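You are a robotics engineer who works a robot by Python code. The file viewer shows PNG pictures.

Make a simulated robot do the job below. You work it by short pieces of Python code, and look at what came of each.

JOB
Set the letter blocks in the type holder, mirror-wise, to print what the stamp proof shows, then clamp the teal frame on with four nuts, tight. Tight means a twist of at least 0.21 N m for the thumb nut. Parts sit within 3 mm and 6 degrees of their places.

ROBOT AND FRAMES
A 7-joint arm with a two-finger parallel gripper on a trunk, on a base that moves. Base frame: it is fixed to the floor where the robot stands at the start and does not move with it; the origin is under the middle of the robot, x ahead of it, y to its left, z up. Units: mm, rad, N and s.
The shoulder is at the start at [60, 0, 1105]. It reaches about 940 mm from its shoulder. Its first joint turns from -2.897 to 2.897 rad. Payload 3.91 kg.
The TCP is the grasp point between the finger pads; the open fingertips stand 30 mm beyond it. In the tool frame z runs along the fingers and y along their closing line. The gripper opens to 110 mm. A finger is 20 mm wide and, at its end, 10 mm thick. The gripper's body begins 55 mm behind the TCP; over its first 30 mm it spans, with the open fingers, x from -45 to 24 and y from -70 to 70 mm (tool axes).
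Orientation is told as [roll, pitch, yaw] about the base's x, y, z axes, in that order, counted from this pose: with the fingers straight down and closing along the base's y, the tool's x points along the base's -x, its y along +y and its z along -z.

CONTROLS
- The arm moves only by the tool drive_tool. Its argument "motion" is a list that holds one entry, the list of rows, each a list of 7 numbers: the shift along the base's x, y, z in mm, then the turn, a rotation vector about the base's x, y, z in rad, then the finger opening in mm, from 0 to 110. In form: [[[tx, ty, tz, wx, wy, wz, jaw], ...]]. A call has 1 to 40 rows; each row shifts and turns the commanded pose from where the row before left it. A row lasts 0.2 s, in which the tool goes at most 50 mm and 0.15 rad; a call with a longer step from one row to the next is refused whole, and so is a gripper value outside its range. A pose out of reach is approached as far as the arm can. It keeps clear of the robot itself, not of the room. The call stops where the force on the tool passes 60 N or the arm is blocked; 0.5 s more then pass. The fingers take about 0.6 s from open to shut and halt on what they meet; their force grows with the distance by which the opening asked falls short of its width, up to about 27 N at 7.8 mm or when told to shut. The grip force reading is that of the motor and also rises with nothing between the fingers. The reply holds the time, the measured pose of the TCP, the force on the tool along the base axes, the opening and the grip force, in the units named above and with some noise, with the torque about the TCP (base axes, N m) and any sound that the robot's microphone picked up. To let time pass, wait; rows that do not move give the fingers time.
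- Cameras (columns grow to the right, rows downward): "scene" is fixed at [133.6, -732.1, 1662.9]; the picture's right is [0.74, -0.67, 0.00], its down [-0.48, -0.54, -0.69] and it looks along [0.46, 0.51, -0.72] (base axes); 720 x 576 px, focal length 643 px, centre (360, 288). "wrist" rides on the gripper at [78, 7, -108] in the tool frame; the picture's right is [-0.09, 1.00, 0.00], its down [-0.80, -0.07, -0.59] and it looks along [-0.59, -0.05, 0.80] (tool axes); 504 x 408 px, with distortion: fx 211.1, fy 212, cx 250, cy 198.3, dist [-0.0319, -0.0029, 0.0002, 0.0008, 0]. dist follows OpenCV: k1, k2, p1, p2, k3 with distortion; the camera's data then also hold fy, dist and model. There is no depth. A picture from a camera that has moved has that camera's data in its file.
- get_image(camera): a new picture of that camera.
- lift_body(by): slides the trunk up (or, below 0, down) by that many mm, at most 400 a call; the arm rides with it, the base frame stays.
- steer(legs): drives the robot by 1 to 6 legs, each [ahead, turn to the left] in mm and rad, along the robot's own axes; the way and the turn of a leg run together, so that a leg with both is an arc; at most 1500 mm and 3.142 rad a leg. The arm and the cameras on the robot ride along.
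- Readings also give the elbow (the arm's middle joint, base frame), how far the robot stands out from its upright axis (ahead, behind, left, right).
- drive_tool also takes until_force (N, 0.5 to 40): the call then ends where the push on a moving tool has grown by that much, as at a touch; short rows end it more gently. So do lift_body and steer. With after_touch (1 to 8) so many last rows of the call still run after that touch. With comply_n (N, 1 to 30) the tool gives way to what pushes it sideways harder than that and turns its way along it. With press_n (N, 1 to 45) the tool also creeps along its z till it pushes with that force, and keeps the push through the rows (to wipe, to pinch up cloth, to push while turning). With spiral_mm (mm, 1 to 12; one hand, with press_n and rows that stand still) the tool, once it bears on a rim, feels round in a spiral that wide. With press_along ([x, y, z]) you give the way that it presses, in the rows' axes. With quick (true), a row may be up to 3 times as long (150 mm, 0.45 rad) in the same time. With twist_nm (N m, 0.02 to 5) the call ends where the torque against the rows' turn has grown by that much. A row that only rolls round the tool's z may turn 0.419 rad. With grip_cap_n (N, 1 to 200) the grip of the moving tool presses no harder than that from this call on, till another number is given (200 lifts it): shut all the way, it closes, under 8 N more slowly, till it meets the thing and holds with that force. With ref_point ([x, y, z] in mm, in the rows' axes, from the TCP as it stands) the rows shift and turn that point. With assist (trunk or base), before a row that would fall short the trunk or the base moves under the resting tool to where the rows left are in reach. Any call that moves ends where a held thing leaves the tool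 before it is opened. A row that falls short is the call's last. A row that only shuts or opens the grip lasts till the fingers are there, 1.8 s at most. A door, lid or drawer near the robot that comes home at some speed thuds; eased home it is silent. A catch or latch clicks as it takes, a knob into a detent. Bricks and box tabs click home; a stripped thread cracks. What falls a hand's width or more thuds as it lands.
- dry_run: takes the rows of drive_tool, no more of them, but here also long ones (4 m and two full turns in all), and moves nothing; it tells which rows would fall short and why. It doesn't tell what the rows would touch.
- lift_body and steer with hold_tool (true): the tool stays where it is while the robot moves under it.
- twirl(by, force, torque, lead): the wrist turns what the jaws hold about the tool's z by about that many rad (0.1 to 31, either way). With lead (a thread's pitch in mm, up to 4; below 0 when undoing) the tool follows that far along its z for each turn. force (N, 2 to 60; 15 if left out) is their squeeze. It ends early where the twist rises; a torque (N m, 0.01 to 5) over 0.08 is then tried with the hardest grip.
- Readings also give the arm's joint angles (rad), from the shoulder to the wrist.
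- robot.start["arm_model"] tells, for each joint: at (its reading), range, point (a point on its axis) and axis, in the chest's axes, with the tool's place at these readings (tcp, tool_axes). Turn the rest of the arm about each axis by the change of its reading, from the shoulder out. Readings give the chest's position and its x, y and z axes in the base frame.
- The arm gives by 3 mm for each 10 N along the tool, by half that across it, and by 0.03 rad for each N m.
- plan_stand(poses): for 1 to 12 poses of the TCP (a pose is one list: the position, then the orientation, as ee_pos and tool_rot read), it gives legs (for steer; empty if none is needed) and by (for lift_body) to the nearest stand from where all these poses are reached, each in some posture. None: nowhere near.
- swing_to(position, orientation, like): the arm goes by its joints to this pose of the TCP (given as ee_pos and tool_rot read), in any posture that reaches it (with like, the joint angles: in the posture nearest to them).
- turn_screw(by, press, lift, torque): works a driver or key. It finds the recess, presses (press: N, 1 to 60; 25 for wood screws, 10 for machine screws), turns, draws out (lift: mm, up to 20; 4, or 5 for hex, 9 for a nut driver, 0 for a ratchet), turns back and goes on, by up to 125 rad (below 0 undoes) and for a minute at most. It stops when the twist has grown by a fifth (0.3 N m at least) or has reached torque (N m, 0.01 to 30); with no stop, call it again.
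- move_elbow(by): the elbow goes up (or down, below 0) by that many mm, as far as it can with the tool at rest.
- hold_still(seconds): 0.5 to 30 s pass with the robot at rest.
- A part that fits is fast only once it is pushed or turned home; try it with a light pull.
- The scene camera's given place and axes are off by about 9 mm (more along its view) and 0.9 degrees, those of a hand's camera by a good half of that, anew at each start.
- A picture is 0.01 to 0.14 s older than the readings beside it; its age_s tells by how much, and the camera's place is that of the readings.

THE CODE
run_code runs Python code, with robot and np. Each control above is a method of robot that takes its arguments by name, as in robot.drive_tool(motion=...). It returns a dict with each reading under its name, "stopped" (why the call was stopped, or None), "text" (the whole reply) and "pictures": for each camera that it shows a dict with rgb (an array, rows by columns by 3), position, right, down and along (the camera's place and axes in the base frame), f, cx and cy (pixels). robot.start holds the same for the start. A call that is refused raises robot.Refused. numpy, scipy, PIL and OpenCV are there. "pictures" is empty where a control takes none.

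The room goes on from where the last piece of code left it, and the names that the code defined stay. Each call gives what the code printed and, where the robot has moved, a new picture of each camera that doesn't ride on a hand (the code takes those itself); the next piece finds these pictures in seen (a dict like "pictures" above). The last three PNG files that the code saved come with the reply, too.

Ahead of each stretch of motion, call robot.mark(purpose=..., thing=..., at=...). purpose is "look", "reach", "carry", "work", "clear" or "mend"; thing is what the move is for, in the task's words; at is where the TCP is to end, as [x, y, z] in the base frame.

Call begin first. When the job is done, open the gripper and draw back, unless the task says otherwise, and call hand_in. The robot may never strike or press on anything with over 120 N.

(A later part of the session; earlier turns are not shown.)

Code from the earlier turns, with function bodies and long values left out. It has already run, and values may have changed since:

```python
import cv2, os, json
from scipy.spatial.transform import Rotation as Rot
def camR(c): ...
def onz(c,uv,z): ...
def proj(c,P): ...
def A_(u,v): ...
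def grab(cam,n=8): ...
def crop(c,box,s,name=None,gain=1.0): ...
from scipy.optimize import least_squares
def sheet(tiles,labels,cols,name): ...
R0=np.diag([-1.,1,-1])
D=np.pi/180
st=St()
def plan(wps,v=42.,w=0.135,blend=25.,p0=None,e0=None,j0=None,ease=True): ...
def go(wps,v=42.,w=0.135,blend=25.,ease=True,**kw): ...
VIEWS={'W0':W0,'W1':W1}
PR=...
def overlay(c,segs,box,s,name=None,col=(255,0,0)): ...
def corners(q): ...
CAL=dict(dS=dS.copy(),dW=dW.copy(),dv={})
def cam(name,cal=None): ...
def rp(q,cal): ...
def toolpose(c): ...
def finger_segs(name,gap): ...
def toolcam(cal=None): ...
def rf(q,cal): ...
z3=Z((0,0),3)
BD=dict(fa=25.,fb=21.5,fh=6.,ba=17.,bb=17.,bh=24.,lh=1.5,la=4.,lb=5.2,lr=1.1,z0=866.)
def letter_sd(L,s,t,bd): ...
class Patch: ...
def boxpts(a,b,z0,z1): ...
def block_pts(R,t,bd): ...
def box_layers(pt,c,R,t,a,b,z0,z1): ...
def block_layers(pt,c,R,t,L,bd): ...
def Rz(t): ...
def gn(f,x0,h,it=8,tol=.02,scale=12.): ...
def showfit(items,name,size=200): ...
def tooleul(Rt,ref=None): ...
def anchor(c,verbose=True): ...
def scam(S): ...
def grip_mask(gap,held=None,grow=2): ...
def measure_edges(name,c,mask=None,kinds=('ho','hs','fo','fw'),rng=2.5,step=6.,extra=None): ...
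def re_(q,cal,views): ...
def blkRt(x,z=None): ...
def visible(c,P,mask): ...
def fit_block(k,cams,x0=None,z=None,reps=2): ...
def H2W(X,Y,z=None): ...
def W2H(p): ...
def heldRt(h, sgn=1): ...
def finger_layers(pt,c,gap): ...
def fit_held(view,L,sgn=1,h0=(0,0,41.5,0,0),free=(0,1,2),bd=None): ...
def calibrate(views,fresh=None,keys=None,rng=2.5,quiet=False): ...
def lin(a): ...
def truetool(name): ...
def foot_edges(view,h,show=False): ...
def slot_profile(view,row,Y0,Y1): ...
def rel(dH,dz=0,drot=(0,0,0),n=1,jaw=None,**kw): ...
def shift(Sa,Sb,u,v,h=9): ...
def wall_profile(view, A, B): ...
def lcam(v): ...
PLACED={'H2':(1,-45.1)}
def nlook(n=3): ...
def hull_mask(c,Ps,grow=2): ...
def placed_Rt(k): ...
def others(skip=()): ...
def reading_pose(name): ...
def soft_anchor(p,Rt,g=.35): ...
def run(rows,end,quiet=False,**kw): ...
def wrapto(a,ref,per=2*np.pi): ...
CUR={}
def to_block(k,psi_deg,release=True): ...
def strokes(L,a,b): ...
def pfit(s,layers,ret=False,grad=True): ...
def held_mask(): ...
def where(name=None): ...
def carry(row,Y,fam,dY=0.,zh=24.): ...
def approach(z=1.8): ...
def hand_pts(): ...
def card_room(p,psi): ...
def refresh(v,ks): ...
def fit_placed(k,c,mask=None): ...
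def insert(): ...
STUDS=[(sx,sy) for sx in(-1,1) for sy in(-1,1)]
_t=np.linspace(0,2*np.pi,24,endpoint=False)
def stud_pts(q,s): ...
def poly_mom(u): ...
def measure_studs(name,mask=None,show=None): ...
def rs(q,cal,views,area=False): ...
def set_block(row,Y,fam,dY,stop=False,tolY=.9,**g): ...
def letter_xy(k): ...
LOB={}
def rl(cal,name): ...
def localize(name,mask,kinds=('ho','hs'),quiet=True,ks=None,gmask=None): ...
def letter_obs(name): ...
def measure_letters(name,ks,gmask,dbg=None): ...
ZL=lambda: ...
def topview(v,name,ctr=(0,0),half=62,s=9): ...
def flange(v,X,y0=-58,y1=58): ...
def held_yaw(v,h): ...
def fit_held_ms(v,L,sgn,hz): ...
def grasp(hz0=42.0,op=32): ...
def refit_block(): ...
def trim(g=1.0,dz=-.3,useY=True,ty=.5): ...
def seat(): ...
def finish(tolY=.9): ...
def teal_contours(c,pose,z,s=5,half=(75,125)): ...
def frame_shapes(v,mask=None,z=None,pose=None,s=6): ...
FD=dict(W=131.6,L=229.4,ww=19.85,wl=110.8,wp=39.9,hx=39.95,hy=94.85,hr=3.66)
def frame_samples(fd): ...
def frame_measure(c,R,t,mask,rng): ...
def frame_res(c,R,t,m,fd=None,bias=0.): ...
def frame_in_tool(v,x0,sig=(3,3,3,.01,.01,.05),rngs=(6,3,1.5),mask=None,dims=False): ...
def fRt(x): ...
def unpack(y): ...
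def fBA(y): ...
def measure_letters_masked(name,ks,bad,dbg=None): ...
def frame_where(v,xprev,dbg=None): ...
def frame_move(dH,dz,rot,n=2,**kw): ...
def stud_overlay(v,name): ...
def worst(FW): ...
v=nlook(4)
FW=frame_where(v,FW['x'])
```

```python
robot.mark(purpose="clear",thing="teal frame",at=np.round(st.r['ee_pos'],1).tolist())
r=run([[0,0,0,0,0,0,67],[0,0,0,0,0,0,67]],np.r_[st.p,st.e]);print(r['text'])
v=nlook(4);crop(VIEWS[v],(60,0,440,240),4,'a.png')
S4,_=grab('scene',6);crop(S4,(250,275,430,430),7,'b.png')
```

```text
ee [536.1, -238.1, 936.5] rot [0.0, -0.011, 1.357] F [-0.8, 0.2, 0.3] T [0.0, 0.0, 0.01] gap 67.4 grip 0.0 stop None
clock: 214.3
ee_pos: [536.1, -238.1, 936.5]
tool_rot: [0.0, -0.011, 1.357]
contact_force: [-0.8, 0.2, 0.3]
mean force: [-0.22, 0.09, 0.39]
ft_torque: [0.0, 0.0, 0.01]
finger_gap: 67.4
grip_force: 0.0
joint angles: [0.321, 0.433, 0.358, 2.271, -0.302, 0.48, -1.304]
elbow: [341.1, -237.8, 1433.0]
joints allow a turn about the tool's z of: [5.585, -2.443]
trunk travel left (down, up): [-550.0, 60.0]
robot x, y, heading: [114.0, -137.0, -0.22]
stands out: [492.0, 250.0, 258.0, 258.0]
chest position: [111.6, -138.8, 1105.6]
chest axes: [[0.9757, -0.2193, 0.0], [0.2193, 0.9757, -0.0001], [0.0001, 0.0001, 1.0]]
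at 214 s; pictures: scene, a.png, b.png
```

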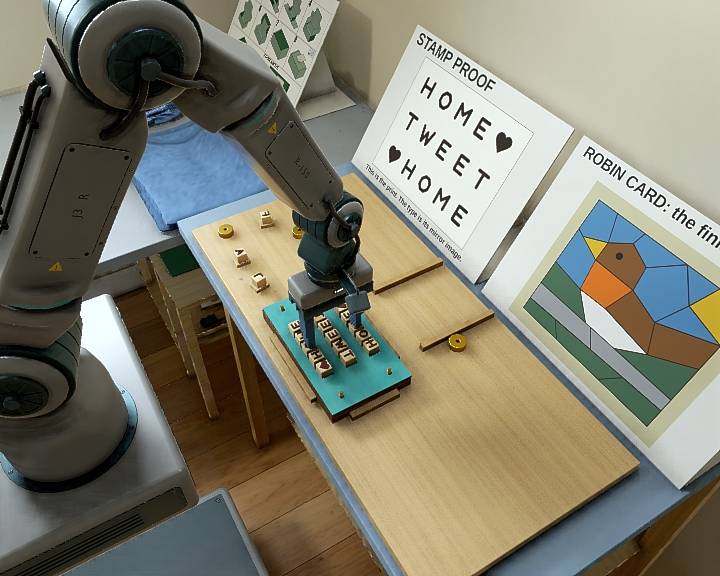

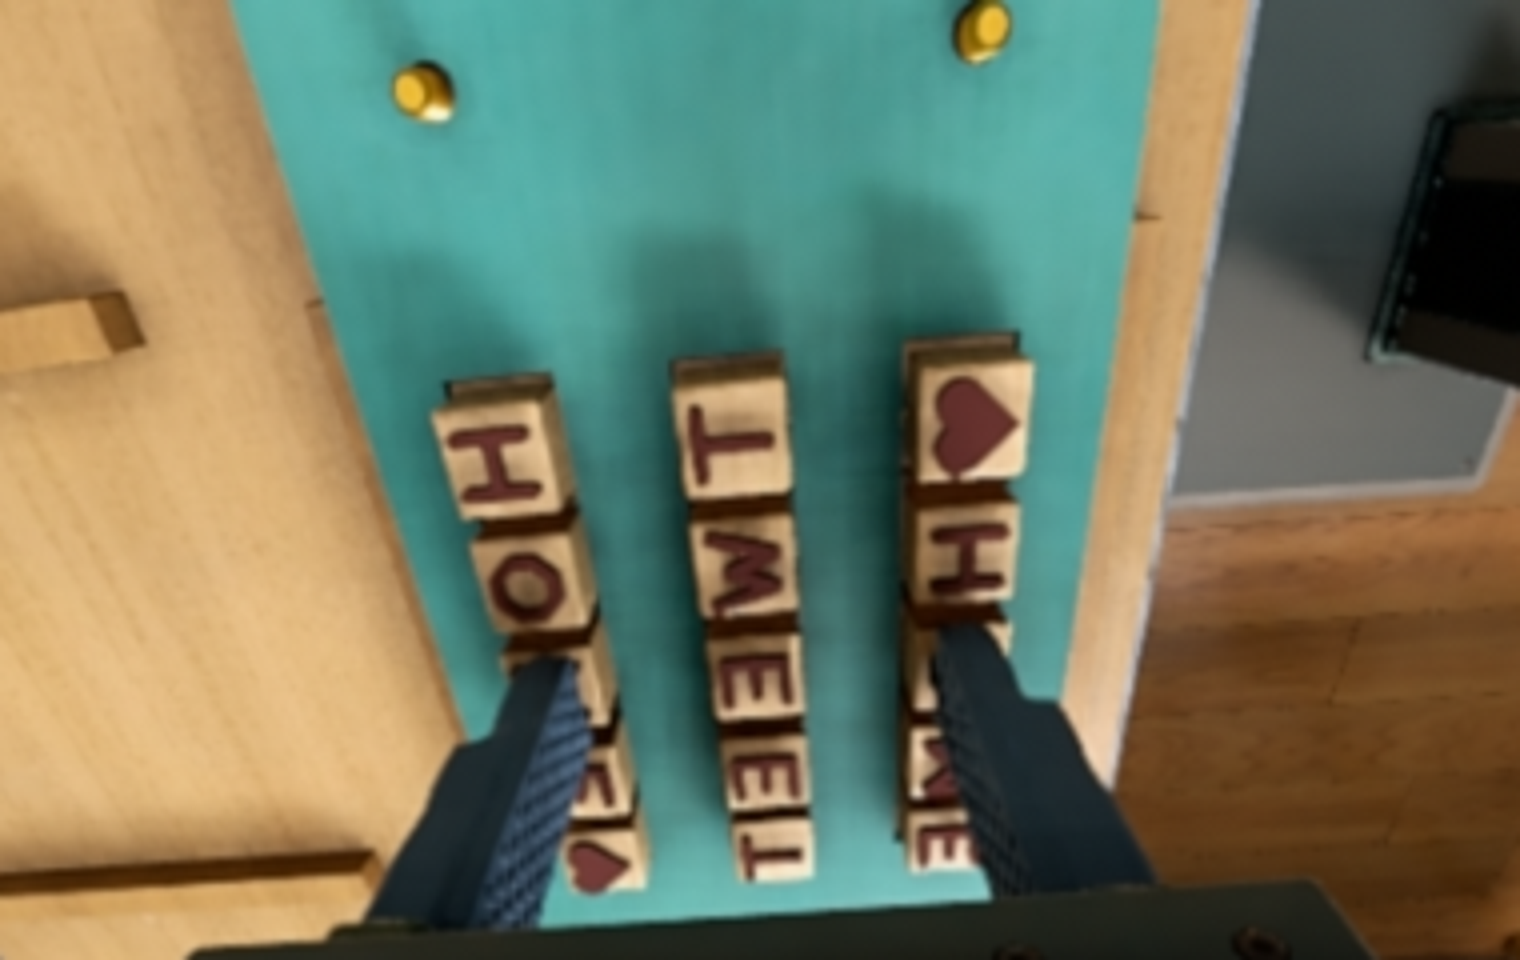

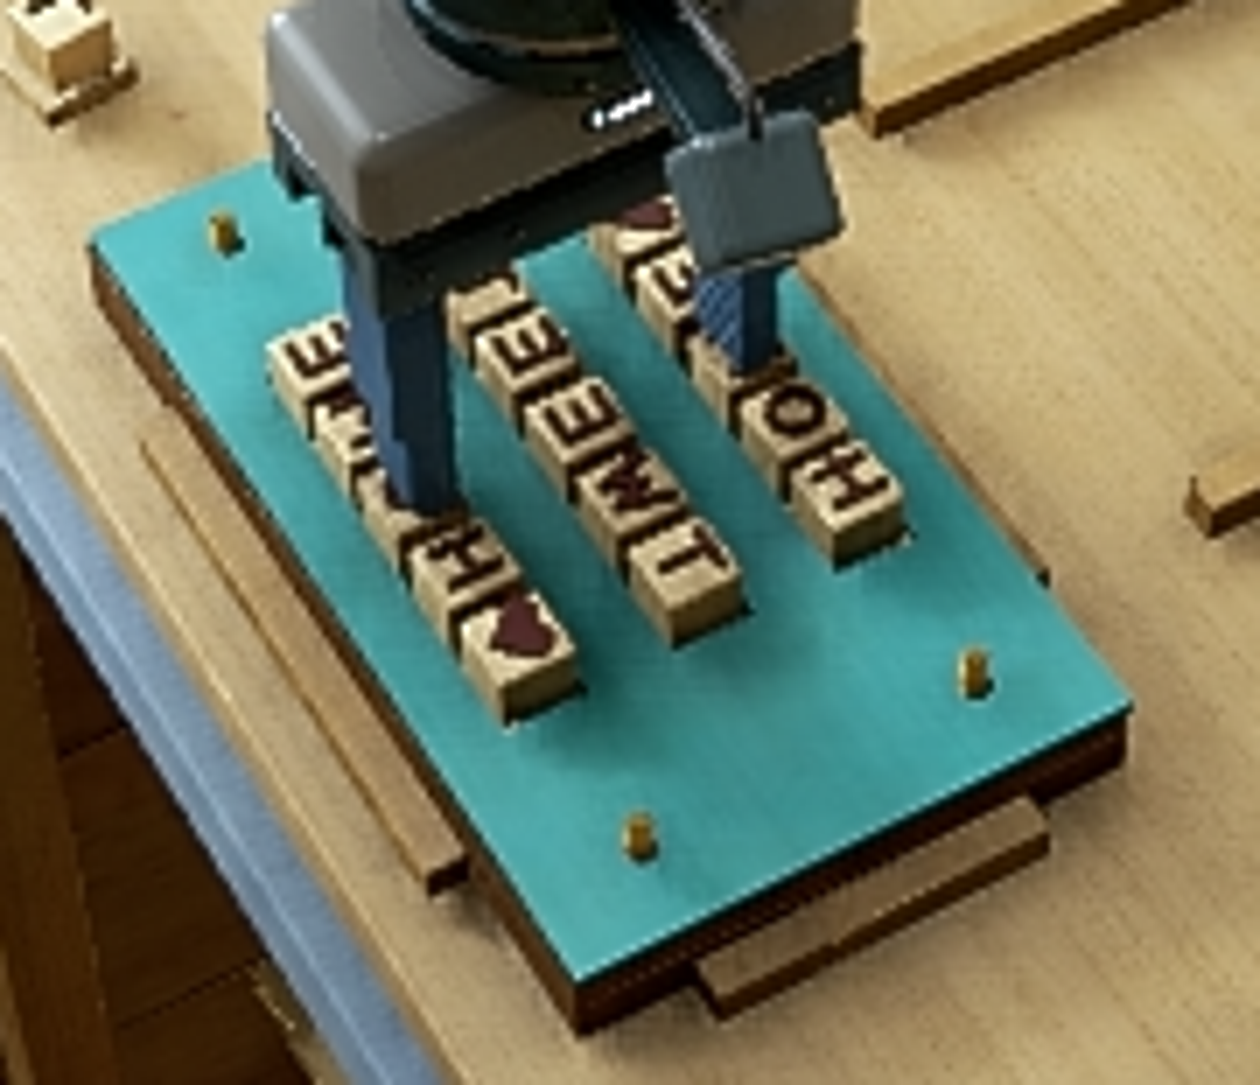

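```python
vD=v;p,Rt=FW['p'],FW['Rt']
xD,n,e,m=frame_in_tool(vD,FW['x']+[0,0,19.5,0,0,0],sig=(1,1,3,.004,.004,.02),rngs=(4,2),mask=grip_mask(67)|hull_mask(cam('W119'),[block_pts(*placed_Rt(k),BD) for k in PLACED],grow=1))
R,t=fRt(xD);print(n,e,[W2H(p+Rt@(R@[sx*FD['hx'],sy*FD['hy'],0]+t)).round(2).tolist() for sx,sy in STUDS])
ND=dict(r=14.,h=10.,hr=3.2)
def nut_pts(R,t,nd):
    a_=np.arange(12)*np.pi/6+np.pi/12;rr=nd['r']/np.cos(np.pi/12);c_=np.c_[rr*np.cos(a_),rr*np.sin(a_)]
    return np.r_[np.c_[c_,np.zeros(12)],np.c_[c_,np.full(12,nd['h'])]]@R.T+t
def nut_layers(pt,c,R,t,nd,mid=[]):
    P=nut_pts(R,t,nd);X,Y,px=pt.plane(c,R,t,nd['h'])
    return [pt.hull(c,P)]+mid+[pt.poly(c,P[12:]),np.clip(.5-(np.hypot(X,Y)-nd['hr'])/px,0,1)]
NQ={k:np.r_[onz(cam('S'),uv,875)[0][:2],0] for k,uv in dict(A=A_(182,277),B=A_(478,280),C=A_(570,136),D=A_(1110,719)).items()}
def fit_nut(c,x0,mask=None,z=None,nd=None,ms=True):
    nd=nd or ND;z=BD['z0'] if z is None else z;x=np.array(x0,float)
    def once(x):
        pt=Patch(c,nut_pts(Rz(x[2]),np.r_[x[:2],z],nd),pad=3,ss=2,mask=mask)
        x,e=gn(lambda y:pt.fit(nut_layers(pt,c,Rz(y[2]),np.r_[y[:2],z],nd)),x,[.1,.1,.02]);return x,e,(pt,nut_layers(pt,c,Rz(x[2]),np.r_[x[:2],z],nd))
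    if ms:
        ax=(c['position'][:2]-x[:2]);ax/=np.linalg.norm(ax)
        x=min([once(x+np.r_[ax*s+ax[::-1]*[1,-1]*u,0]) for s,u in((0,0),(2,0),(-2,0),(0,2),(0,-2))],key=lambda t:t[1])[0]
        x=min([once(x+[0,0,a_*D]) for a_ in(0,10,-10)],key=lambda t:t[1])[0]
    return once(x)
NU={'B':['W18','W24','W77','W82'],'C':['W68','W103'],'D':['W37','W96','W6'],'A':['W57']}
NF={(k,v):fit_nut(cam(v),NQ[k]) for k in NU for v in NU[k]}
for rep in range(2):
    ks=list(ND)
    y,e=gn(lambda y:np.concatenate([it[0].fit(nut_layers(it[0],cam(v),Rz(x[2]),np.r_[x[:2],BD['z0']+ND['h']-y[1]],dict(zip(ks,y)))) for (k,v),(x,_,it) in NF.items()]),[ND[k] for k in ks],[.1]*3,it=8)
    ND.update(zip(ks,y));NF={(k,v):fit_nut(cam(v),NF[k,v][0]) for k,v in NF};print(ND)
for (k,v),(x,e,it) in NF.items(): print(k,v,x[:2],round(x[2]/D%30,1),round(e,1),NQ[k][:2])
showfit([f[2] for f in NF.values()],'a.png')
```

```text
62 0.709837238525289 [[40.76, 94.36, 3.86], [39.73, -95.39, 4.33], [-39.13, 94.8, 3.78], [-40.16, -94.95, 4.26]]
{'r': np.float64(13.613952573653666), 'h': np.float64(11.135133774552894), 'hr': np.float64(3.3747405944201367)}
{'r': np.float64(13.481590019962814), 'h': np.float64(11.05081828691532), 'hr': np.float64(3.378976616150308)}
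B W18 [670.35   4.54] 0.6 10.8 [670.8    5.82]
B W24 [669.22   5.83] 0.4 10.9 [670.8    5.82]
B W77 [670.19   8.79] 27.9 15.6 [670.8    5.82]
B W82 [672.     6.57] 1.2 11.5 [670.8    5.82]
C W68 [771.21  56.28] 25.7 10.9 [770.24  57.21]
C W103 [768.45  57.88] 27.2 11.6 [770.24  57.21]
D W37 [ 684.37 -360.86] 6.6 13.8 [ 685.86 -360.29]
D W96 [ 682.81 -362.16] 10.0 13.5 [ 685.86 -360.29]
D W6 [ 683.63 -363.64] 8.0 19.3 [ 685.86 -360.29]
A W57 [573.57 101.7 ] 16.8 12.2 [573.62  99.78]
at 214 s; pictures: a.png
```

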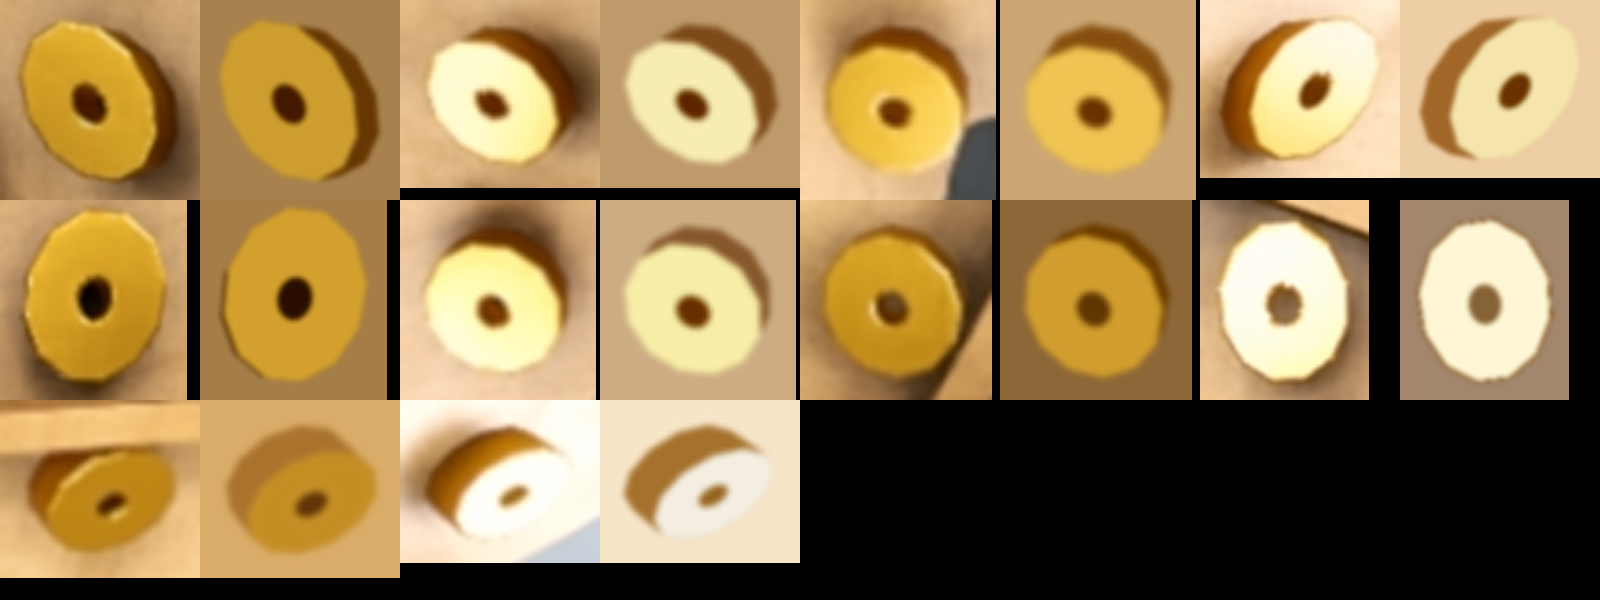

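```python
for k in NQ:
    X=np.array([NF[kk][0] for kk in NF if kk[0]==k]);NQ[k]=np.r_[X[:,:2].mean(0),np.angle(np.exp(12j*X[:,2]).mean())/12]
st.p=FW['p'].copy();st.e=tooleul(FW['Rt'],st.e[2])
def to_nut(k,psi_deg,lift=958,op=38):
    x=NQ[k];psi=wrapto(x[2],psi_deg*D,np.pi/6);CUR.clear();CUR.update(nut=k,psi=psi,k=None)
    robot.mark(purpose="reach",thing="thumb nut",at=[round(x[0],1),round(x[1],1),901])
    r=go([((*st.p[:2],lift),st.e,st.jaw),((x[0],x[1],lift-2),psi,op),((x[0],x[1],921),psi,op)],blend=20);assert r['stopped'] is None
    v=nlook();p,Rt=reading_pose(v);soft_anchor(p,Rt)
    y,e,it=fit_nut(cam(v),x,grip_mask(op,grow=1));CUR.update(pre=v,x=y,it=it,ppre=p,epre=tooleul(Rt,st.e[2]))
    dt=wrapto(y[2],x[2],np.pi/6)-x[2];CUR['ok']=np.linalg.norm((y-x)[:2])<4.5 and e<20
    print(k,v,'fit',y[:2],'moved',(y-x)[:2],round(dt/D,1),'rms',round(e,1),'psi',round(psi/D,1),CUR['ok']);return v
v=to_nut('D',68)
crop(VIEWS[v],(0,0,504,260),3,'b.png');showfit([CUR['it']],'a.png',300)
```

```text
ee [683.3, -360.9, 920.1] rot [-0.003, 0.001, 1.193] F [-0.7, -0.2, -0.2] T [-0.02, 0.01, -0.02] gap 38.1 grip 0.0 stop None
D W121 fit [ 683.15 -360.17] moved [-0.46  2.06] -3.0 rms 13.8 psi 68.2 True
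at 217 s; pictures: scene, b.png, a.png
```

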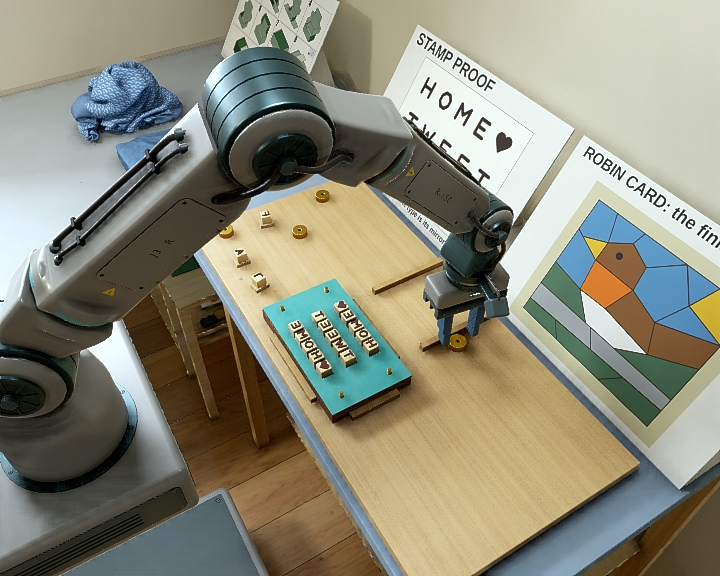

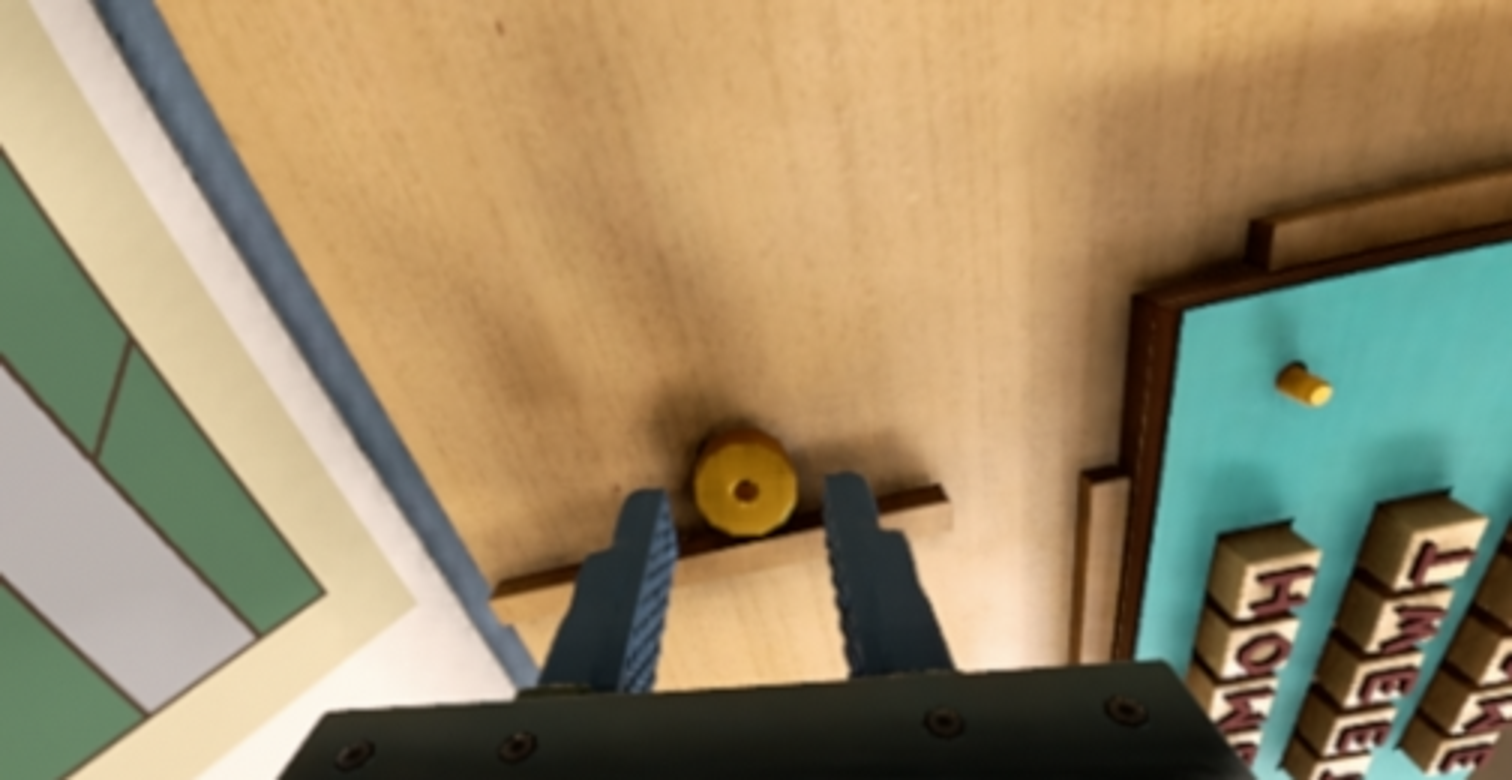

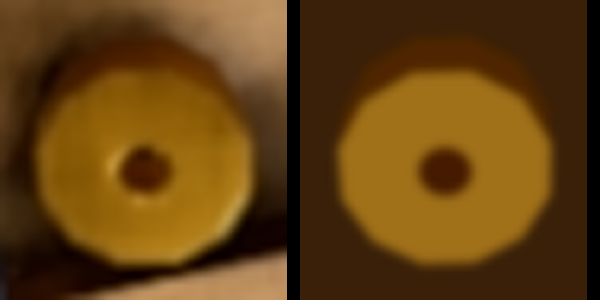

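```python
c=cam(CUR['pre']);A,B=onz(c,[z3(497,600),z3(946,503)],875)[:,:2];t_=(B-A)/np.linalg.norm(B-A);n_=np.array([-t_[1],t_[0]]);x=CUR['x'];n_*=np.sign((x[:2]-A)@n_)
Rt=Rz(CUR['psi'])@R0;room=min(((x[:2]+(Rt@[xx,s*(17+10),0])[:2])-A)@n_ for xx in(-10,10) for s in(-1,1));print('nut to rail',(x[:2]-A)@n_,'finger room',room)
def nutRt(h): return Rot.from_rotvec([0,0,h[3]]).as_matrix()@np.diag([1.,-1,-1]),np.array(h[:3],float)
def fit_nut_held(v,hz,free=(0,1),h0=None):
    c=toolcam();c['rgb']=VIEWS[v]['rgb'];gap=VIEWS[v]['r']['finger_gap'];best=None;free=list(free)
    for x0 in((-1.5,0,1.5) if h0 is None else (h0[0],)):
        h=np.array([x0,-.2,hz,0.])
        for rep in range(2):
            pt=Patch(c,nut_pts(*nutRt(h),ND),pad=3,ss=3);FL=finger_layers(pt,c,gap)
            lay=lambda hh:nut_layers(pt,c,*nutRt(hh),ND,FL)
            def f(y):
                hh=h.copy();hh[free]=y;return pt.fit(lay(hh))
            y,e=gn(f,h[free],np.array([.1,.1,.1,.02])[free]);h[free]=y
        if best is None or e<best[1]: best=(h,e,(pt,lay(h)))
    return best
def grasp_nut(op=34,zt=900.8):
    x=CUR['x'];p=CUR['ppre'];e=CUR['epre'];k=CUR['nut']
    psi=.5*(wrapto(x[2],e[2],np.pi/6)+wrapto(NQ[k][2],e[2],np.pi/6))
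    tgt=st.p+np.r_[x[:2]-p[:2],zt-p[2]];yaw=st.e[2]+psi-e[2]
    rows,Y=plan([(np.r_[tgt[:2],st.p[2]-6],[0,0,yaw],op),(tgt,[0,0,yaw],op)],v=8,blend=3)
    rows.append([0,0,0,0,0,0,16]);r=run(rows,Y[-1]);assert r['stopped'] is None and 24<r['finger_gap']<29.5,r['text']
    v=nlook();pg,Rt=reading_pose(v);hz=.4*(pg[2]-BD['z0'])+.6*(zt-BD['z0'])-.6
    h,er,it=fit_nut_held(v,hz);h3=fit_nut_held(v,hz,(0,1,2),h)[0];CUR.update(h=h,hit=it,gv=v);print(' held',h,round(er,1),'z free',h3);soft_anchor(pg,Rt)
if room>1.5:
    grasp_nut();showfit([CUR['hit']],'a.png',400)
```

```text
nut to rail 17.402457121012837 finger room 3.0407893714965506
  ee [680.7, -358.6, 908.5] rot [0.0, 0.0, 1.161] F [-5.0, 3.7, 15.6] T [0.05, 0.09, 0.05] gap 15.7 grip 0.0 stop None
Traceback (most recent call last):
  File "code83", line 26, in <module>
    grasp_nut();showfit([CUR['hit']],'a.png',400)
    ~~~~~~~~~^^
  File "code83", line 22, in grasp_nut
    rows.append([0,0,0,0,0,0,16]);r=run(rows,Y[-1]);assert r['stopped'] is None and 24<r['finger_gap']<29.5,r['text']
                                                           ^^^^^^^^^^^^^^^^^^^^^^^^^^^^^^^^^^^^^^^^^^^^^^^^
AssertionError: clock: 218.1
ee_pos: [680.7, -358.6, 908.5]
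tool_rot: [0.0, 0.0, 1.161]
contact_force: [-5.0, 3.7, 15.6]
ft_torque: [0.05, 0.09, 0.05]
finger_gap: 15.7
grip_force: 0.0
joint angles: [0.356, 0.792, 0.276, 1.648, -0.291, 0.744, -1.325]
elbow: [421.8, -306.8, 1346.5]
joints allow a turn about the tool's z of: [5.236, -2.269]
trunk travel left (down, up): [-550.0, 60.0]
robot x, y, heading: [113.9, -137.0, -0.22]
stands out: [663.0, 250.0, 258.0, 258.0]
chest position: [110.2, -139.8, 1104.2]
chest axes: [[0.9757, -0.2193, 0.0017], [0.2193, 0.9757, -0.0004], [-0.0016, 0.0008, 1.0]]
at 218 s; pictures: scene
```

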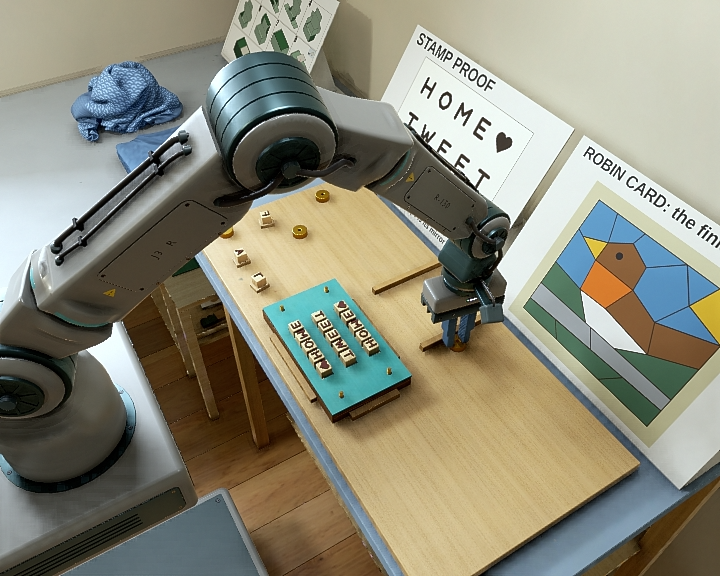

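```python
v=nlook();reading_pose(v);crop(VIEWS[v],(150,100,350,230),7,'a.png')
S5,_=grab('scene',4);crop(S5,(410,300,500,370),12,'b.png')
print(truetool(v)[0],st.p)
```

```text
[ 680.67 -358.54  907.87] [ 683.79 -361.53  901.95]
at 218 s; pictures: a.png, b.png
```

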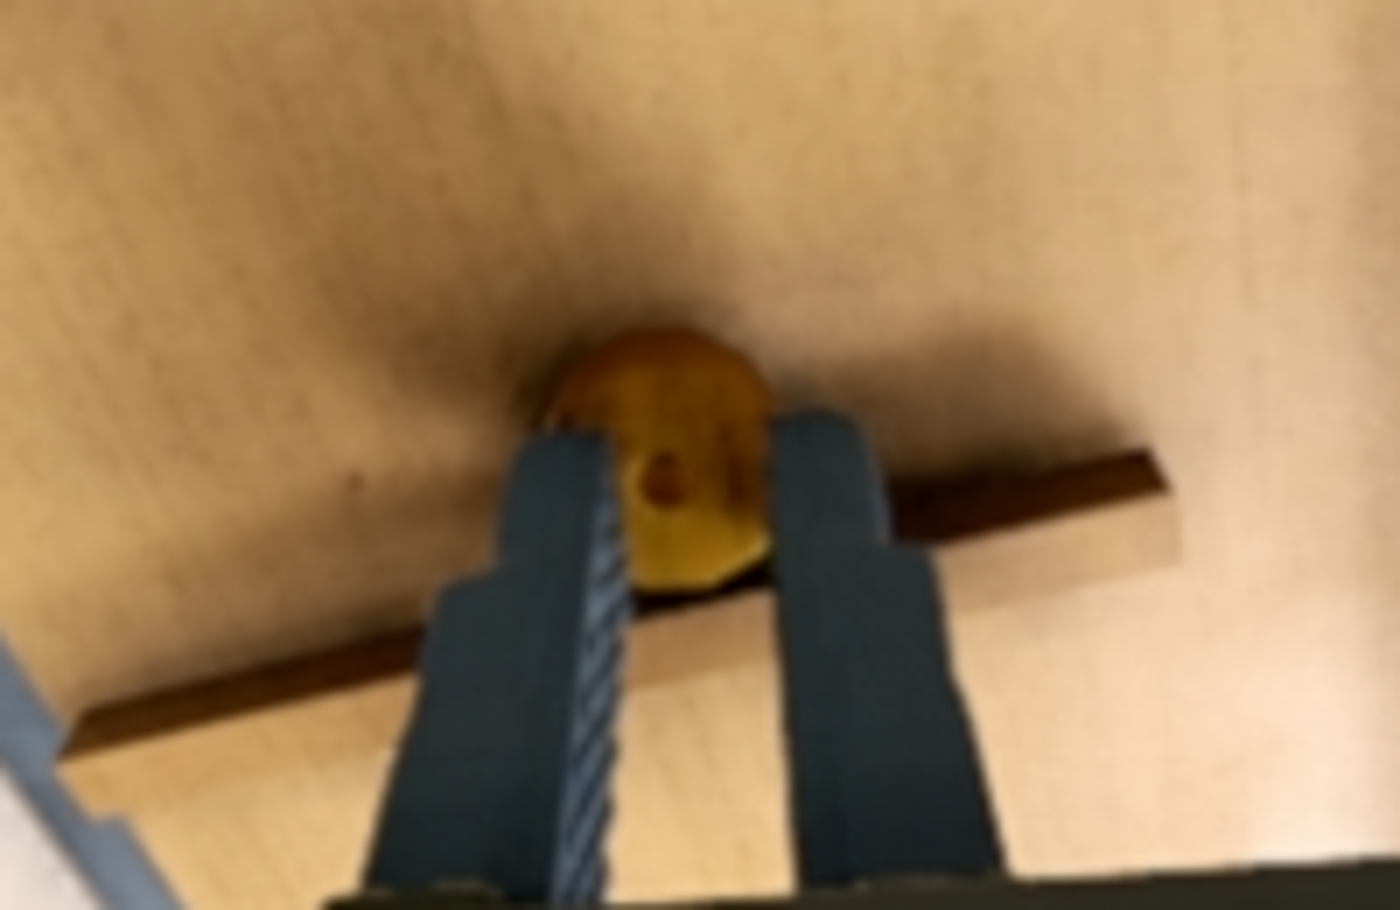

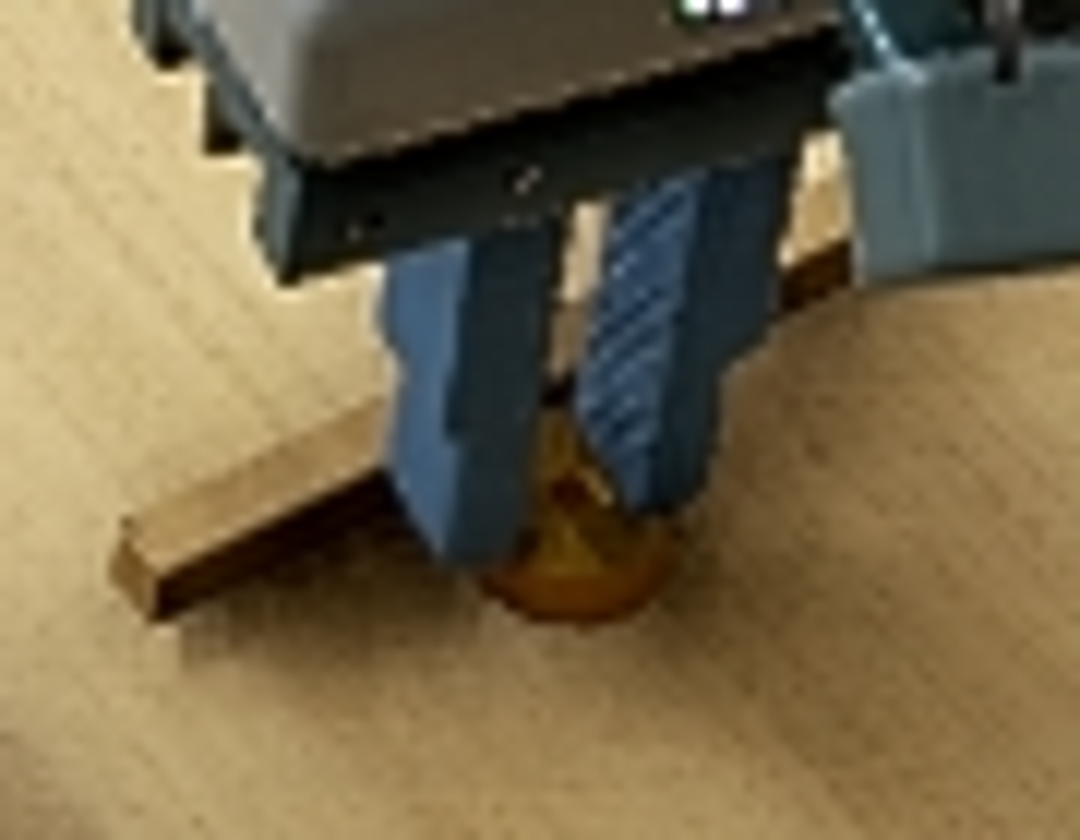

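```python
robot.mark(purpose="mend",thing="thumb nut",at=[683.5,-361.5,901])
yaw=PR['ht']+np.pi/2
rows,Y=plan([(st.p+[0,0,9],st.e,16),(np.r_[st.p[:2],916.],[0,0,yaw],38)],v=8,w=.08,blend=2)
rows[-1][6]=38;rows.append([0,0,0,0,0,0,38]);r=run(rows,Y[-1])
v=nlook();p,Rt=reading_pose(v);soft_anchor(p,Rt)
y,e,it=fit_nut(cam(v),CUR['x'],grip_mask(38,grow=1));CUR.update(pre=v,x=y,it=it,ppre=p,epre=tooleul(Rt,st.e[2]))
print(y,e,'in tool',Rt.T@(np.r_[y[:2],865]-p))
crop(VIEWS[v],(150,100,350,230),7,'a.png')
```

```text
ee [683.7, -360.4, 916.6] rot [0.004, -0.002, 1.357] F [-0.2, -0.6, 0.1] T [0.03, 0.01, 0.02] gap 38.1 grip 0.2 stop None
[ 682.89 -360.16    0.11] 12.918166174107611 in tool [ 0.56  0.67 51.23]
at 220 s; pictures: scene, a.png
```

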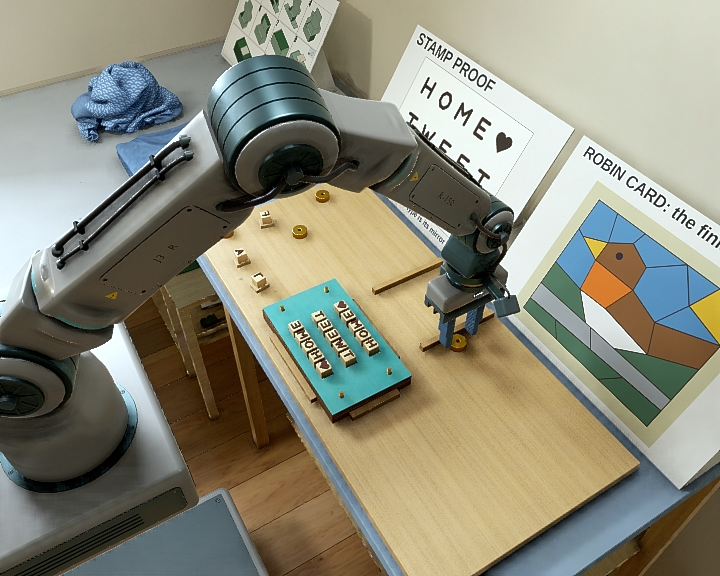

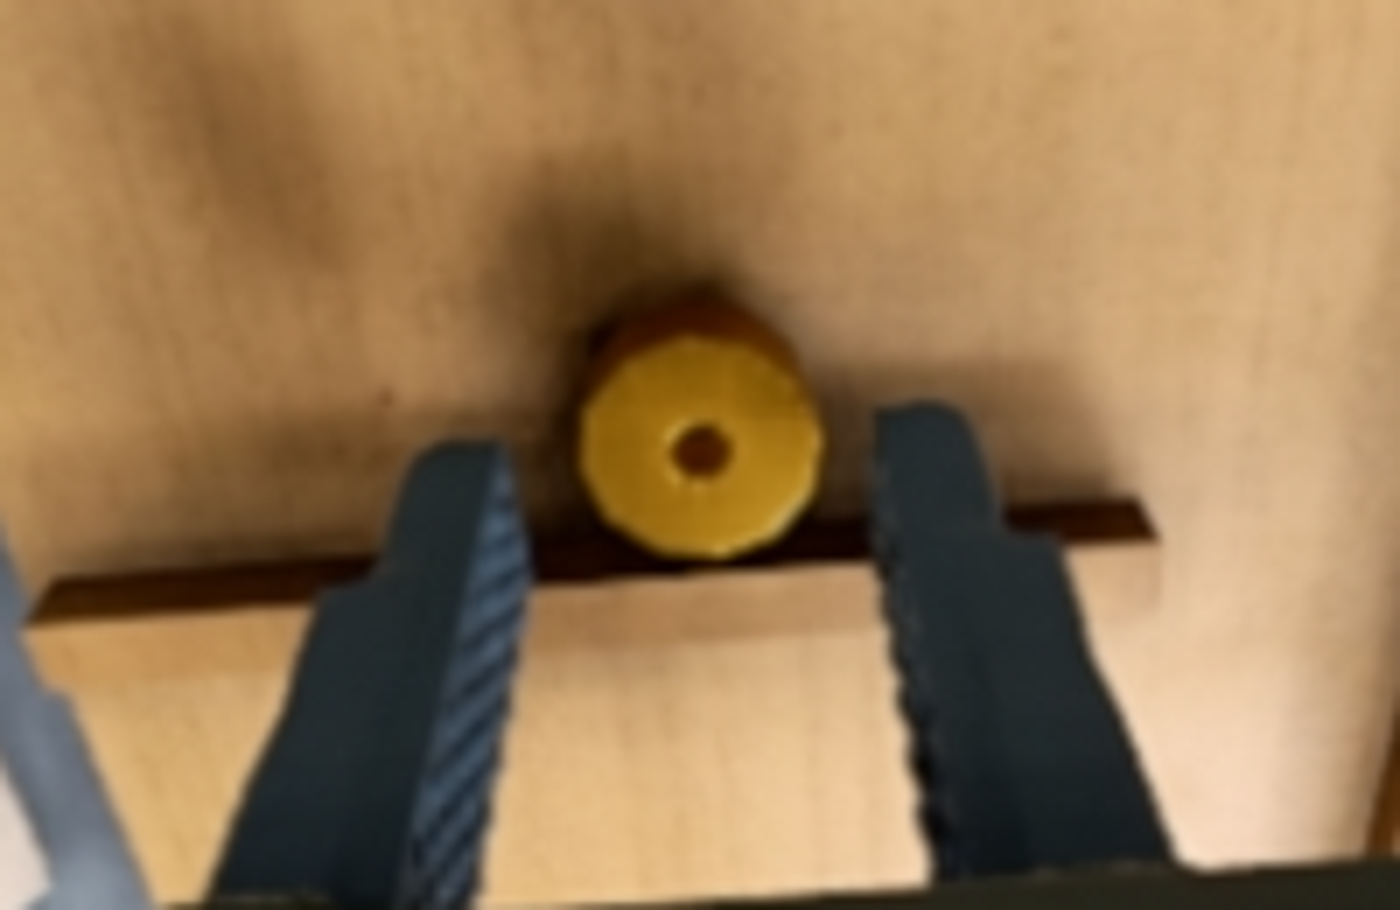

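```python
def grasp_nut(zt=900.8,turn=True):
    x=CUR['x'];p=CUR['ppre'];e=CUR['epre'];k=CUR['nut'];op=st.jaw
    psi=.5*(wrapto(x[2],e[2],np.pi/6)+wrapto(NQ[k][2],e[2],np.pi/6))
    tgt=st.p+np.r_[x[:2]-p[:2],zt-p[2]];yaw=st.e[2]+(psi-e[2] if turn else 0)
    rows,Y=plan([(np.r_[tgt[:2],st.p[2]-5],[0,0,yaw],op),(tgt,[0,0,yaw],op)],v=5,blend=2)
    r=run(rows,Y[-1],until_force=5);assert r['stopped'] is None,r['text']
    r=run([[0,0,0,0,0,0,16]],np.r_[st.p,st.e]);assert 24<r['finger_gap']<29.5,r['text']
    v=nlook();pg,Rt=reading_pose(v);hz=.4*(pg[2]-BD['z0'])+.6*(zt-BD['z0'])-.6
    h,er,it=fit_nut_held(v,hz);h3=fit_nut_held(v,hz,(0,1,2),h)[0];CUR.update(h=h,hit=it,gv=v);print(' held',h,round(er,1),'z free',h3);soft_anchor(pg,Rt)
robot.mark(purpose="reach",thing="thumb nut",at=[683,-360,901])
grasp_nut(turn=False);showfit([CUR['hit']],'a.png',400)
```

```text
ee [683.5, -360.6, 900.0] rot [0.005, -0.002, 1.357] F [-0.2, 0.4, -0.5] T [-0.01, 0.01, 0.0] gap 38.1 grip 0.1 stop None
  ee [683.4, -360.5, 899.5] rot [-0.002, 0.004, 1.357] F [0.0, 1.0, 1.1] T [-0.01, 0.0, -0.02] gap 27.0 grip 27.2 stop None
 held [ 0.17  0.15 34.89  0.  ] 11.7 z free [ 1.25  0.28 33.07  0.  ]
at 222 s; pictures: scene, a.png
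```

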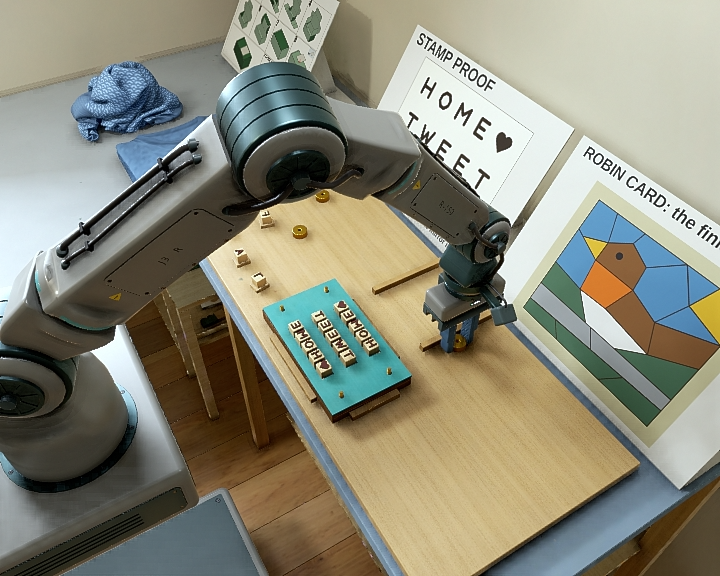

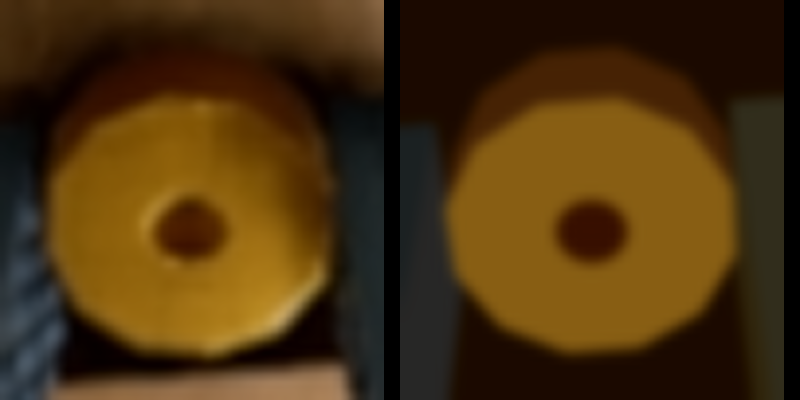

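```python
CUR['h']=fit_nut_held(CUR['gv'],33.4)[0];print(CUR['h'])
FZ=3.9   # frame top over holder top
def nut_mask(gap=27):
    c=toolcam();c['rgb']=np.zeros((408,504,3));return grip_mask(gap)|hull_mask(c,[nut_pts(*nutRt(CUR['h']),ND)])
NUTS={}   # stud -> height of the nut's bottom over the holder's top
def nut_world_pts(s): return nut_pts(np.eye(3),H2W(s[0]*PR['ux'],s[1]*PR['uy'],PR['hz']+NUTS[s]),ND)
FP=np.array([0.3,-0.3,-0.3*D])   # the frame on the holder: X, Y, turn
def frame_world(fp=None):
    fp=FP if fp is None else fp;return Rz(PR['ht']+fp[2]),H2W(fp[0],fp[1],PR['hz']+FZ)
TIP={}
def stud_tips(v,mask):
    c=cam(v);img=np.asarray(c['rgb'],np.float32);out=[]
    for s in STUDS:
        if s in NUTS: continue
        P=stud_pts(PR,s);P[:24,2]+=FZ-.5;q=(P-c['position'])@camR(c).T
        if q[:,2].min()<20 or (np.hypot(q[:,0],q[:,1])/q[:,2]).max()>1.6: continue
        u=proj(c,P);lo=np.floor(u.min(0)-7).astype(int);hi=np.ceil(u.max(0)+8).astype(int)
        if lo.min()<-4 or hi[0]>508 or hi[1]>400: continue
        lo=np.maximum(lo,0)
        if mask[lo[1]+6:hi[1]-6,lo[0]+6:hi[0]-6].any(): continue
        p_=cv2.resize(img[lo[1]:hi[1],lo[0]:hi[0]],None,fx=4,fy=4,interpolation=cv2.INTER_CUBIC)
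        m=((p_[...,0]>p_[...,2]*1.15+8)&(p_[...,0]>50)).astype(np.uint8);m&=~cv2.resize(mask[lo[1]:hi[1],lo[0]:hi[0]].astype(np.uint8),None,fx=4,fy=4,interpolation=cv2.INTER_NEAREST).astype(bool)
        n,lab,stt,cen=cv2.connectedComponentsWithStats(m);c0,A0=poly_mom(u)
        if n<2: continue
        cs_=(cen[1:]+.5)/4-.5+lo;j=np.argmin(np.linalg.norm(cs_-c0,axis=1)+50*(stt[1:,4]/16<.3*A0))+1
        yy,xx=np.nonzero(lab==j);cc,A=poly_mom((np.c_[xx,yy]+.5)/4-.5+lo)
        if .6<A/A0<1.6: out.append((s,cc))
    TIP[v]=out
def rtip(cal,v):
    c=cam(v,cal);out=[np.zeros(0)]
    for s,cc in TIP[v]:
        P=stud_pts(PR,s);P[:24,2]+=FZ-.5;out.append((poly_mom(proj(c,P))[0]-cc)/.3)
    return np.concatenate(out)
FM={}
def localize2(v,gmask,freeF=False):
    global FP
    reading_pose(v);m0=CAL['dv'][v].copy();V=VIEWS[v]
    for rng in(6,3,1.5):
        c=cam(v);mask=gmask|hull_mask(c,[block_pts(*placed_Rt(k),BD) for k in PLACED]+[nut_world_pts(s) for s in NUTS]+[stud_pts(PR,s) for s in STUDS],grow=2)
        m=frame_measure(c,*frame_world(),mask,rng);stud_tips(v,gmask);measure_letters(v,list(PLACED),gmask);FM[v]=m
        def f(y):
            y=y-1;cal=dict(CAL);cal['dv']={**CAL['dv'],v:y[:6]};fp=y[6:] if freeF else FP
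            return np.r_[frame_res(cam(v,cal),*frame_world(fp),m)*.6 if len(m) else [],rtip(cal,v),rl(cal,v)*1.5,(y[:6]-m0)/np.r_[[1.]*3,[.002]*3],(y[6:]-FP)/[.4,.4,.004]]
        o=least_squares(f,np.r_[CAL['dv'][v],FP]+1,diff_step=1e-6,x_scale=[1,1,1,.005,.005,.005,1,1,.005]);CAL['dv'][v]=o.x[:6]-1
    if freeF: FP=o.x[6:]-1
    V['loc']=(len(m),len(TIP[v]),len(LOB[v]),round(float(np.sqrt(np.mean(o.fun**2))),2),(rtip(CAL,v)*.3).round(1).tolist())
    return truetool(v)
for v_,g in[(vD,67),('W121',38),(vD,67)]:
    localize2(v_,grip_mask(g),True);print(v_,VIEWS[v_]['loc'],FP[:2],FP[2]/D)
def where_nut(freeF=False,v=None):
    v=v or nlook();p,Rt=localize2(v,nut_mask(st.r['finger_gap']),freeF);s=CUR['s'];b=W2H(p+Rt@CUR['h'][:3]);e=tooleul(Rt,st.e[2])
    CUR.update(v=v,b=b,err=np.array([s[0]*PR['ux'],s[1]*PR['uy']])-b[:2],ptool=p,etool=e,Rt=Rt)
    print(' ',v,VIEWS[v]['loc'],'nut bottom',b,'to go',CUR['err'],'tool',e/D);return p,Rt
def carry_nut(s,yaw,zh=46.):
    CUR['s']=s;Rt=Rz(yaw)@R0;tgt=H2W(s[0]*PR['ux'],s[1]*PR['uy'],PR['hz']+zh)-Rt@CUR['h'][:3]
    robot.mark(purpose="carry",thing="thumb nut",at=(tgt-[0,0,zh-12]).round(1).tolist())
    r=go([((*st.p[:2],950),st.e,16),((*tgt[:2],tgt[2]+12),yaw,16),(tgt,yaw,16)],blend=30);assert r['stopped'] is None and r['finger_gap']>24
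    p,Rt=where_nut(True);soft_anchor(p,Rt);print(FP[:2],FP[2]/D)
carry_nut((1,-1),PR['ht']+np.pi/2)
crop(VIEWS[CUR['v']],(60,0,504,240),3.4,'a.png')
```

```text
[ 1.06  0.28 33.4   0.  ]
W120 (47, 1, 9, 0.45, [-0.2, -0.0]) [ 0.3 -0.3] -0.23988562147637835
W121 (38, 1, 6, 0.43, [-0.3, -0.2]) [ 0.04 -0.28] -0.10578597249534899
W120 (46, 1, 9, 0.46, [-0.2, -0.0]) [ 0.23 -0.28] -0.18243394806308263
  ee [558.6, -338.7, 964.9] rot [-0.002, 0.002, 1.357] F [0.6, 0.1, -1.2] T [-0.02, 0.01, -0.01] gap 27.0 grip 27.0 stop None
  W125 (59, 1, 4, 0.43, [-0.3, 0.0]) nut bottom [ 41.6  -96.68  46.5 ] to go [-1.72  1.99] tool [-0.02  0.2  77.82]
[ 0.4  -0.21] -0.20219480668788026
at 224 s; pictures: scene, a.png
```

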